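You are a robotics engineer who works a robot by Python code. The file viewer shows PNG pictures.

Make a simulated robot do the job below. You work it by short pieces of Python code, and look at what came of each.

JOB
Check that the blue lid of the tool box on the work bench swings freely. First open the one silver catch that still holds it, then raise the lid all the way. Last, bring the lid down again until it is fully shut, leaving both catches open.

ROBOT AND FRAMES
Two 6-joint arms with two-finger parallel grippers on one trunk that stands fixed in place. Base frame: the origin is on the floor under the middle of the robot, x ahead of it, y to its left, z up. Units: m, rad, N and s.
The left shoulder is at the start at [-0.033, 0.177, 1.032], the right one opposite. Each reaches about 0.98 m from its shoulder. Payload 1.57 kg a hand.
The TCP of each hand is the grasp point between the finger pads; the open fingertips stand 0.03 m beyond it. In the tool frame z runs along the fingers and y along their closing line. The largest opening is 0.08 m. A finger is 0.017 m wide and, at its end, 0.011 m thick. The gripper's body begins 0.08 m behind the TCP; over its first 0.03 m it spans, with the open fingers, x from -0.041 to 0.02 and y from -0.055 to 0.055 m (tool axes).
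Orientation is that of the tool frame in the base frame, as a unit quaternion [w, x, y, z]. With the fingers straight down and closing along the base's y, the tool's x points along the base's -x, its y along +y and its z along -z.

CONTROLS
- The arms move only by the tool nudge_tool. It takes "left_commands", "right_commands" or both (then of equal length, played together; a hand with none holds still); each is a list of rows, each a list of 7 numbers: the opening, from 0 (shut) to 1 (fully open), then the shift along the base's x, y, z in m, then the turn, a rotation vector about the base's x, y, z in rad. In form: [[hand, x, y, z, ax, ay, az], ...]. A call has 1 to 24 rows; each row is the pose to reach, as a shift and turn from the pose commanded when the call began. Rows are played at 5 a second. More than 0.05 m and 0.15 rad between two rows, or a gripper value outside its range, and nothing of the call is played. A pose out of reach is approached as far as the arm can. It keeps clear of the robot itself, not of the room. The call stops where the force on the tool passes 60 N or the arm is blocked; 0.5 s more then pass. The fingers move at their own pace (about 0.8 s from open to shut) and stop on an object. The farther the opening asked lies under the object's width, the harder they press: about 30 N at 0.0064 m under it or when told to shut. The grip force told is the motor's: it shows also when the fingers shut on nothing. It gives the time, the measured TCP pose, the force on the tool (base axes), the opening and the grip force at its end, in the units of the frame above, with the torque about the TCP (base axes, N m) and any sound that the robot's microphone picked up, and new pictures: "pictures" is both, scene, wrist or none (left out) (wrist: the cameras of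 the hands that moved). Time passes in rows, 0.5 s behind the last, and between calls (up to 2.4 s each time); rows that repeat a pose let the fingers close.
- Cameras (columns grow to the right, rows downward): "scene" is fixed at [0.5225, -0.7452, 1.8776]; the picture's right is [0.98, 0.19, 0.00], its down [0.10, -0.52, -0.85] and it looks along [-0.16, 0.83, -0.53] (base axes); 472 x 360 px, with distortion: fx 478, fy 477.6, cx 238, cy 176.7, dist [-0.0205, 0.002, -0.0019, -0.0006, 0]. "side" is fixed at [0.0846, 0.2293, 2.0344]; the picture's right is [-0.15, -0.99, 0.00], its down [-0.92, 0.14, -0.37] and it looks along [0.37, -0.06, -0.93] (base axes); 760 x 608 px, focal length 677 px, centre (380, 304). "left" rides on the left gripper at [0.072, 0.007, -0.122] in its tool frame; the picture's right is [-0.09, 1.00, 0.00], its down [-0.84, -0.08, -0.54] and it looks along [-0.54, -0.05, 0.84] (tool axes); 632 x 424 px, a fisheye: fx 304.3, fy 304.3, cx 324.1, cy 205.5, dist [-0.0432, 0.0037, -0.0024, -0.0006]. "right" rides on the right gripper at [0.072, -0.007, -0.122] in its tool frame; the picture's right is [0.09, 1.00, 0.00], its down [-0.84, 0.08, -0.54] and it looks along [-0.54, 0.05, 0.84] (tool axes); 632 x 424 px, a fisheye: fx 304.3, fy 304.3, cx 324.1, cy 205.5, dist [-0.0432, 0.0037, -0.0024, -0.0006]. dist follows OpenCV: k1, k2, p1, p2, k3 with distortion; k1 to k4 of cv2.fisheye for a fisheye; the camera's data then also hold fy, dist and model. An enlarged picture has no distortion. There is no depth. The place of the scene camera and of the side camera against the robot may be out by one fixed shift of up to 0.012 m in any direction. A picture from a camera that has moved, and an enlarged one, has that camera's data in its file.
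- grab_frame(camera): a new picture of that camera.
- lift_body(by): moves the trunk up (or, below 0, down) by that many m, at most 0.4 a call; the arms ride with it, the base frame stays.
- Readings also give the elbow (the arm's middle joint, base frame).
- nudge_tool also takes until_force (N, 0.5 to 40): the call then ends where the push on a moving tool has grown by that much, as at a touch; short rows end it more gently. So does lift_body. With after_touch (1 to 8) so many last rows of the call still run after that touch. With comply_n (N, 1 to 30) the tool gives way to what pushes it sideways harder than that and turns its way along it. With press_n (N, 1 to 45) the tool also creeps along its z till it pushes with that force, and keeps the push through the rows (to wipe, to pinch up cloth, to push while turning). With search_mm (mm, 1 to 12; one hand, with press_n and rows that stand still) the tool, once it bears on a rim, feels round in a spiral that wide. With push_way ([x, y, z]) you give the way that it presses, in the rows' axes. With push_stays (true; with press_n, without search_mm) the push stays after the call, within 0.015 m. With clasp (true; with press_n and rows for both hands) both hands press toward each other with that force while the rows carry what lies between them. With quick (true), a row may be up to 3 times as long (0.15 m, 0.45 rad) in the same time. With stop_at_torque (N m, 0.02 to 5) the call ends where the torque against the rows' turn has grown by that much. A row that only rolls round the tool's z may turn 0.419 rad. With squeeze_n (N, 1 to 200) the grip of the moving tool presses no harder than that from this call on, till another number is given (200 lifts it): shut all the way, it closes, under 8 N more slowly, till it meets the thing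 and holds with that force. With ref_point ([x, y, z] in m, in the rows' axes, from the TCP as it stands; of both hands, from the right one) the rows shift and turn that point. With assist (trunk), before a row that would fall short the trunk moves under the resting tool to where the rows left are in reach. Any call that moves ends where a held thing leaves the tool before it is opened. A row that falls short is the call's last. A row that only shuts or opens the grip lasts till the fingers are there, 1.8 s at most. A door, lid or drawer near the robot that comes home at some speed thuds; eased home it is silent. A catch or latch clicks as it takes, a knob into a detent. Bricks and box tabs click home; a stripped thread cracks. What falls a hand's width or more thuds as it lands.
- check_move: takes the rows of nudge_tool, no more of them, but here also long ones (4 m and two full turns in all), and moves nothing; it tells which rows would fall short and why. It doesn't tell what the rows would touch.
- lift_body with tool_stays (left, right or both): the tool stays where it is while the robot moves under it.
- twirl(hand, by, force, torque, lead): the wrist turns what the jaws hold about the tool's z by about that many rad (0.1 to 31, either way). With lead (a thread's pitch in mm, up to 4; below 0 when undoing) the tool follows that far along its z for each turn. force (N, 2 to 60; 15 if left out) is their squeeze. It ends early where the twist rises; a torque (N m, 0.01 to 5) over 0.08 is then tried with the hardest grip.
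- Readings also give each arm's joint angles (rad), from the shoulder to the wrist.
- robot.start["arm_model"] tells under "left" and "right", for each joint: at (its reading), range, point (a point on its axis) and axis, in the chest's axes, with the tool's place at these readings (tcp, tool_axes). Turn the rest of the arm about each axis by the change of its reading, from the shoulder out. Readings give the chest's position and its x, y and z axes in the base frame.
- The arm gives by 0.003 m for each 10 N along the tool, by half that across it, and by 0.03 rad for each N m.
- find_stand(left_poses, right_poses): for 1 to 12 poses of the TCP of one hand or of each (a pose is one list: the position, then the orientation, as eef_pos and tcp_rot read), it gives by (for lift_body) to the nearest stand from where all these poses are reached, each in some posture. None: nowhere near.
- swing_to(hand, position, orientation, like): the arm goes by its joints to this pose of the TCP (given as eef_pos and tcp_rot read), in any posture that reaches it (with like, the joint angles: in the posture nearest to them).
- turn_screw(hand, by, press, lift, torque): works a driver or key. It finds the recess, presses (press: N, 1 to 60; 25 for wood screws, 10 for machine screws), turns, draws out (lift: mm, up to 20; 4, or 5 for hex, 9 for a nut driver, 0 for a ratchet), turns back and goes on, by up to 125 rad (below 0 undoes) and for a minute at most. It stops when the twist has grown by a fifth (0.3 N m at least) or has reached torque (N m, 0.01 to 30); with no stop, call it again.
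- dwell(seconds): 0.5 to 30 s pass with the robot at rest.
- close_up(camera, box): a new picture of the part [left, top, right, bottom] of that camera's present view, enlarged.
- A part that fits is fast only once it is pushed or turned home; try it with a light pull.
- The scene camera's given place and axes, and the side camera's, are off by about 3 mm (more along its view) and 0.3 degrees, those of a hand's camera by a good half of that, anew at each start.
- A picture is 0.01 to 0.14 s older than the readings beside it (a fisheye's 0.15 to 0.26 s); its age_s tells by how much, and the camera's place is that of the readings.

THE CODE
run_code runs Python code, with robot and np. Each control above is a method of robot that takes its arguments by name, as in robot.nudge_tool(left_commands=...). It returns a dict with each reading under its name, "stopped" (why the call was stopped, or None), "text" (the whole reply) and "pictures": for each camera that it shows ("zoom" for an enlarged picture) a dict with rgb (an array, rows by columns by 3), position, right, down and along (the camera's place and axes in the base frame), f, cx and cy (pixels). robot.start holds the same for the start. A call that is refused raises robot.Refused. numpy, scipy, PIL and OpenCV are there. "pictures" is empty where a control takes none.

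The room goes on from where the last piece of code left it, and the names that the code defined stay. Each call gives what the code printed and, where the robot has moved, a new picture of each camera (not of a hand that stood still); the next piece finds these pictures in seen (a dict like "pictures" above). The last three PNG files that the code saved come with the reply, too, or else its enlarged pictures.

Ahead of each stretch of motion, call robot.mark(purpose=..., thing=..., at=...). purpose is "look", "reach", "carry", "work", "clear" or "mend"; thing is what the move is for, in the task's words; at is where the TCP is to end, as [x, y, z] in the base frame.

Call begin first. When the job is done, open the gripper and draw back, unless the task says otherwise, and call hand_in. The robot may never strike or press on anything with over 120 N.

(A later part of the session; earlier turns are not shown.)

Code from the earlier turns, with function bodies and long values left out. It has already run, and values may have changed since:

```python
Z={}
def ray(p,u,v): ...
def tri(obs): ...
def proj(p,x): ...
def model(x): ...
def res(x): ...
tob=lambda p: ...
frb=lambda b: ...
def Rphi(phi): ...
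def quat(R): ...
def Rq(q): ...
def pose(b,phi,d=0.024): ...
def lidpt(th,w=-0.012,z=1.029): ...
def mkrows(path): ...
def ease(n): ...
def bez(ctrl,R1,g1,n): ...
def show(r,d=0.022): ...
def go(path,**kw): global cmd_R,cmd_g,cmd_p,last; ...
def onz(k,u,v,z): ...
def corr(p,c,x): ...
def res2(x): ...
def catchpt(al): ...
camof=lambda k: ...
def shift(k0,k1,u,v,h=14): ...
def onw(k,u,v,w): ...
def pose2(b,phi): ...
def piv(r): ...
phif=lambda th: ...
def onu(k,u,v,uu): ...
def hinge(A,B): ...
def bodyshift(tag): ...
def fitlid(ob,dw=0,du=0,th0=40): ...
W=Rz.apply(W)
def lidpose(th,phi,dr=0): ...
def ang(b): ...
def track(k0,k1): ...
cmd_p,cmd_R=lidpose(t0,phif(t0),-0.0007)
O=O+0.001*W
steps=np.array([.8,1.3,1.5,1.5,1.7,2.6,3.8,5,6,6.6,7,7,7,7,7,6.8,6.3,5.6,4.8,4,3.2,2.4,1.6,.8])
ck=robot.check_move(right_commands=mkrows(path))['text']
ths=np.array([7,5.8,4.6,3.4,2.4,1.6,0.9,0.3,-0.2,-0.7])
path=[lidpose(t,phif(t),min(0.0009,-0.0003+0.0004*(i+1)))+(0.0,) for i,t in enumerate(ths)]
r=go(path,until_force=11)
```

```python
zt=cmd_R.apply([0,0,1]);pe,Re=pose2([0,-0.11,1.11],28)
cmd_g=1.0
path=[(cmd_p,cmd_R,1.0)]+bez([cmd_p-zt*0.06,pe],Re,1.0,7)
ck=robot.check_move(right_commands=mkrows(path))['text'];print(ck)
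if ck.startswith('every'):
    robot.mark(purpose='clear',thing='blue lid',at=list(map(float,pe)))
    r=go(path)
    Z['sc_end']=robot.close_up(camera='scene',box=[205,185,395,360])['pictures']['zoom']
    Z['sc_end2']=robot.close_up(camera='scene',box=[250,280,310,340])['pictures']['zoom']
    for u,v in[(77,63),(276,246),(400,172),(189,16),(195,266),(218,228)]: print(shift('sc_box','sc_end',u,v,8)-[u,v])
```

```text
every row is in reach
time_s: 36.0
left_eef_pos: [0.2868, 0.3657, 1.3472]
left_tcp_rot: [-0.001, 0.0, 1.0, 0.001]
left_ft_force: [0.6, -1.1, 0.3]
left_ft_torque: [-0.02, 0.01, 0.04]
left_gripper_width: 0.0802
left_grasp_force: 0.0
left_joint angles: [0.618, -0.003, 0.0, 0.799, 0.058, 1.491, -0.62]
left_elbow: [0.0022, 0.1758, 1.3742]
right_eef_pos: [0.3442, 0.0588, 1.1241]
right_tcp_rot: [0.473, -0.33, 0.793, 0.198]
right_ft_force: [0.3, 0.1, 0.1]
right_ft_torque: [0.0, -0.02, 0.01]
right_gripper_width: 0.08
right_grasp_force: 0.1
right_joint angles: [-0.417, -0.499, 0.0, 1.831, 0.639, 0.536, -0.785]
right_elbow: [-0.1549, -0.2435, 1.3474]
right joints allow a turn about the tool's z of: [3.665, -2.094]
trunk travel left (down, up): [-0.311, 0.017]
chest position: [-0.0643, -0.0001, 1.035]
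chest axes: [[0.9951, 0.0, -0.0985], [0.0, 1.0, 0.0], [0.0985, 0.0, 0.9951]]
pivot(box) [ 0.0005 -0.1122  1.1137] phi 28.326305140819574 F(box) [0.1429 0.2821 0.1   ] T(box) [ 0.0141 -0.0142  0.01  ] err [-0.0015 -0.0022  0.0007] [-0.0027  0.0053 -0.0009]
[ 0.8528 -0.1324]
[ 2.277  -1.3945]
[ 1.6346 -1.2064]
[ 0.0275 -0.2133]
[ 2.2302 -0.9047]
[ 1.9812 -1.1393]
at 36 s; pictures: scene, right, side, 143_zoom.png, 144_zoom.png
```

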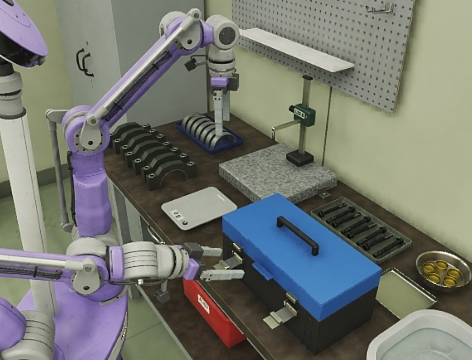

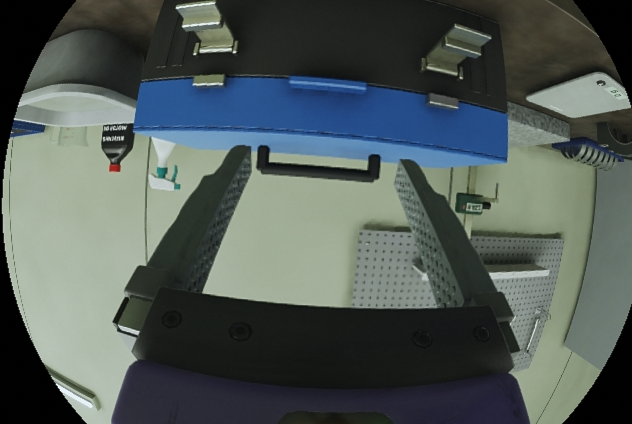

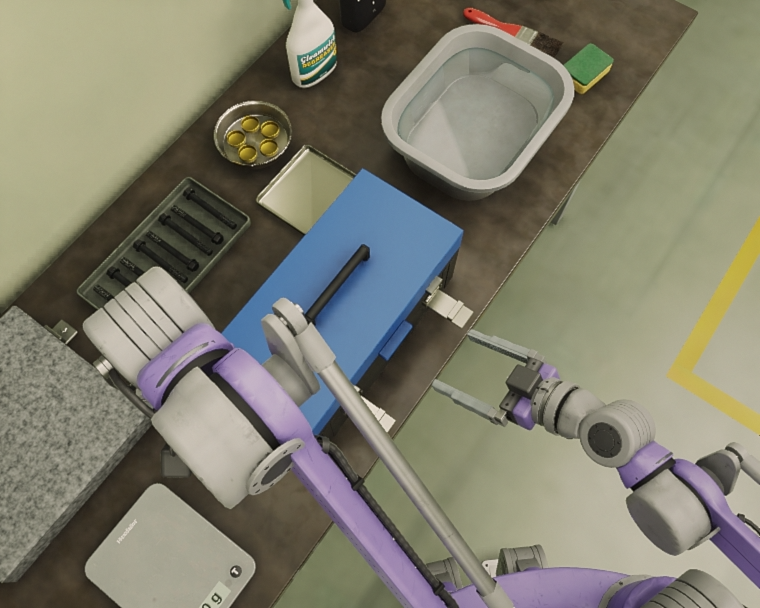

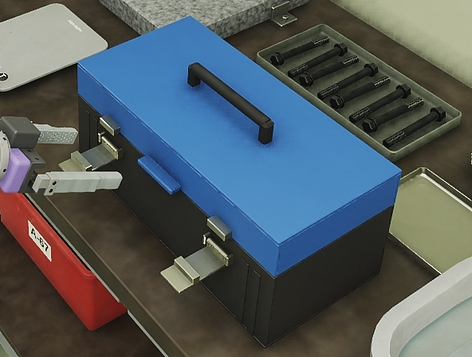

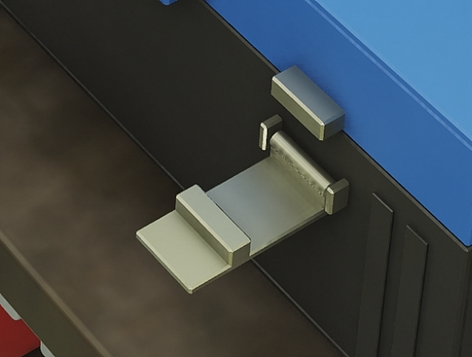

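Request:
hand_in()

```text
Handed in.
```

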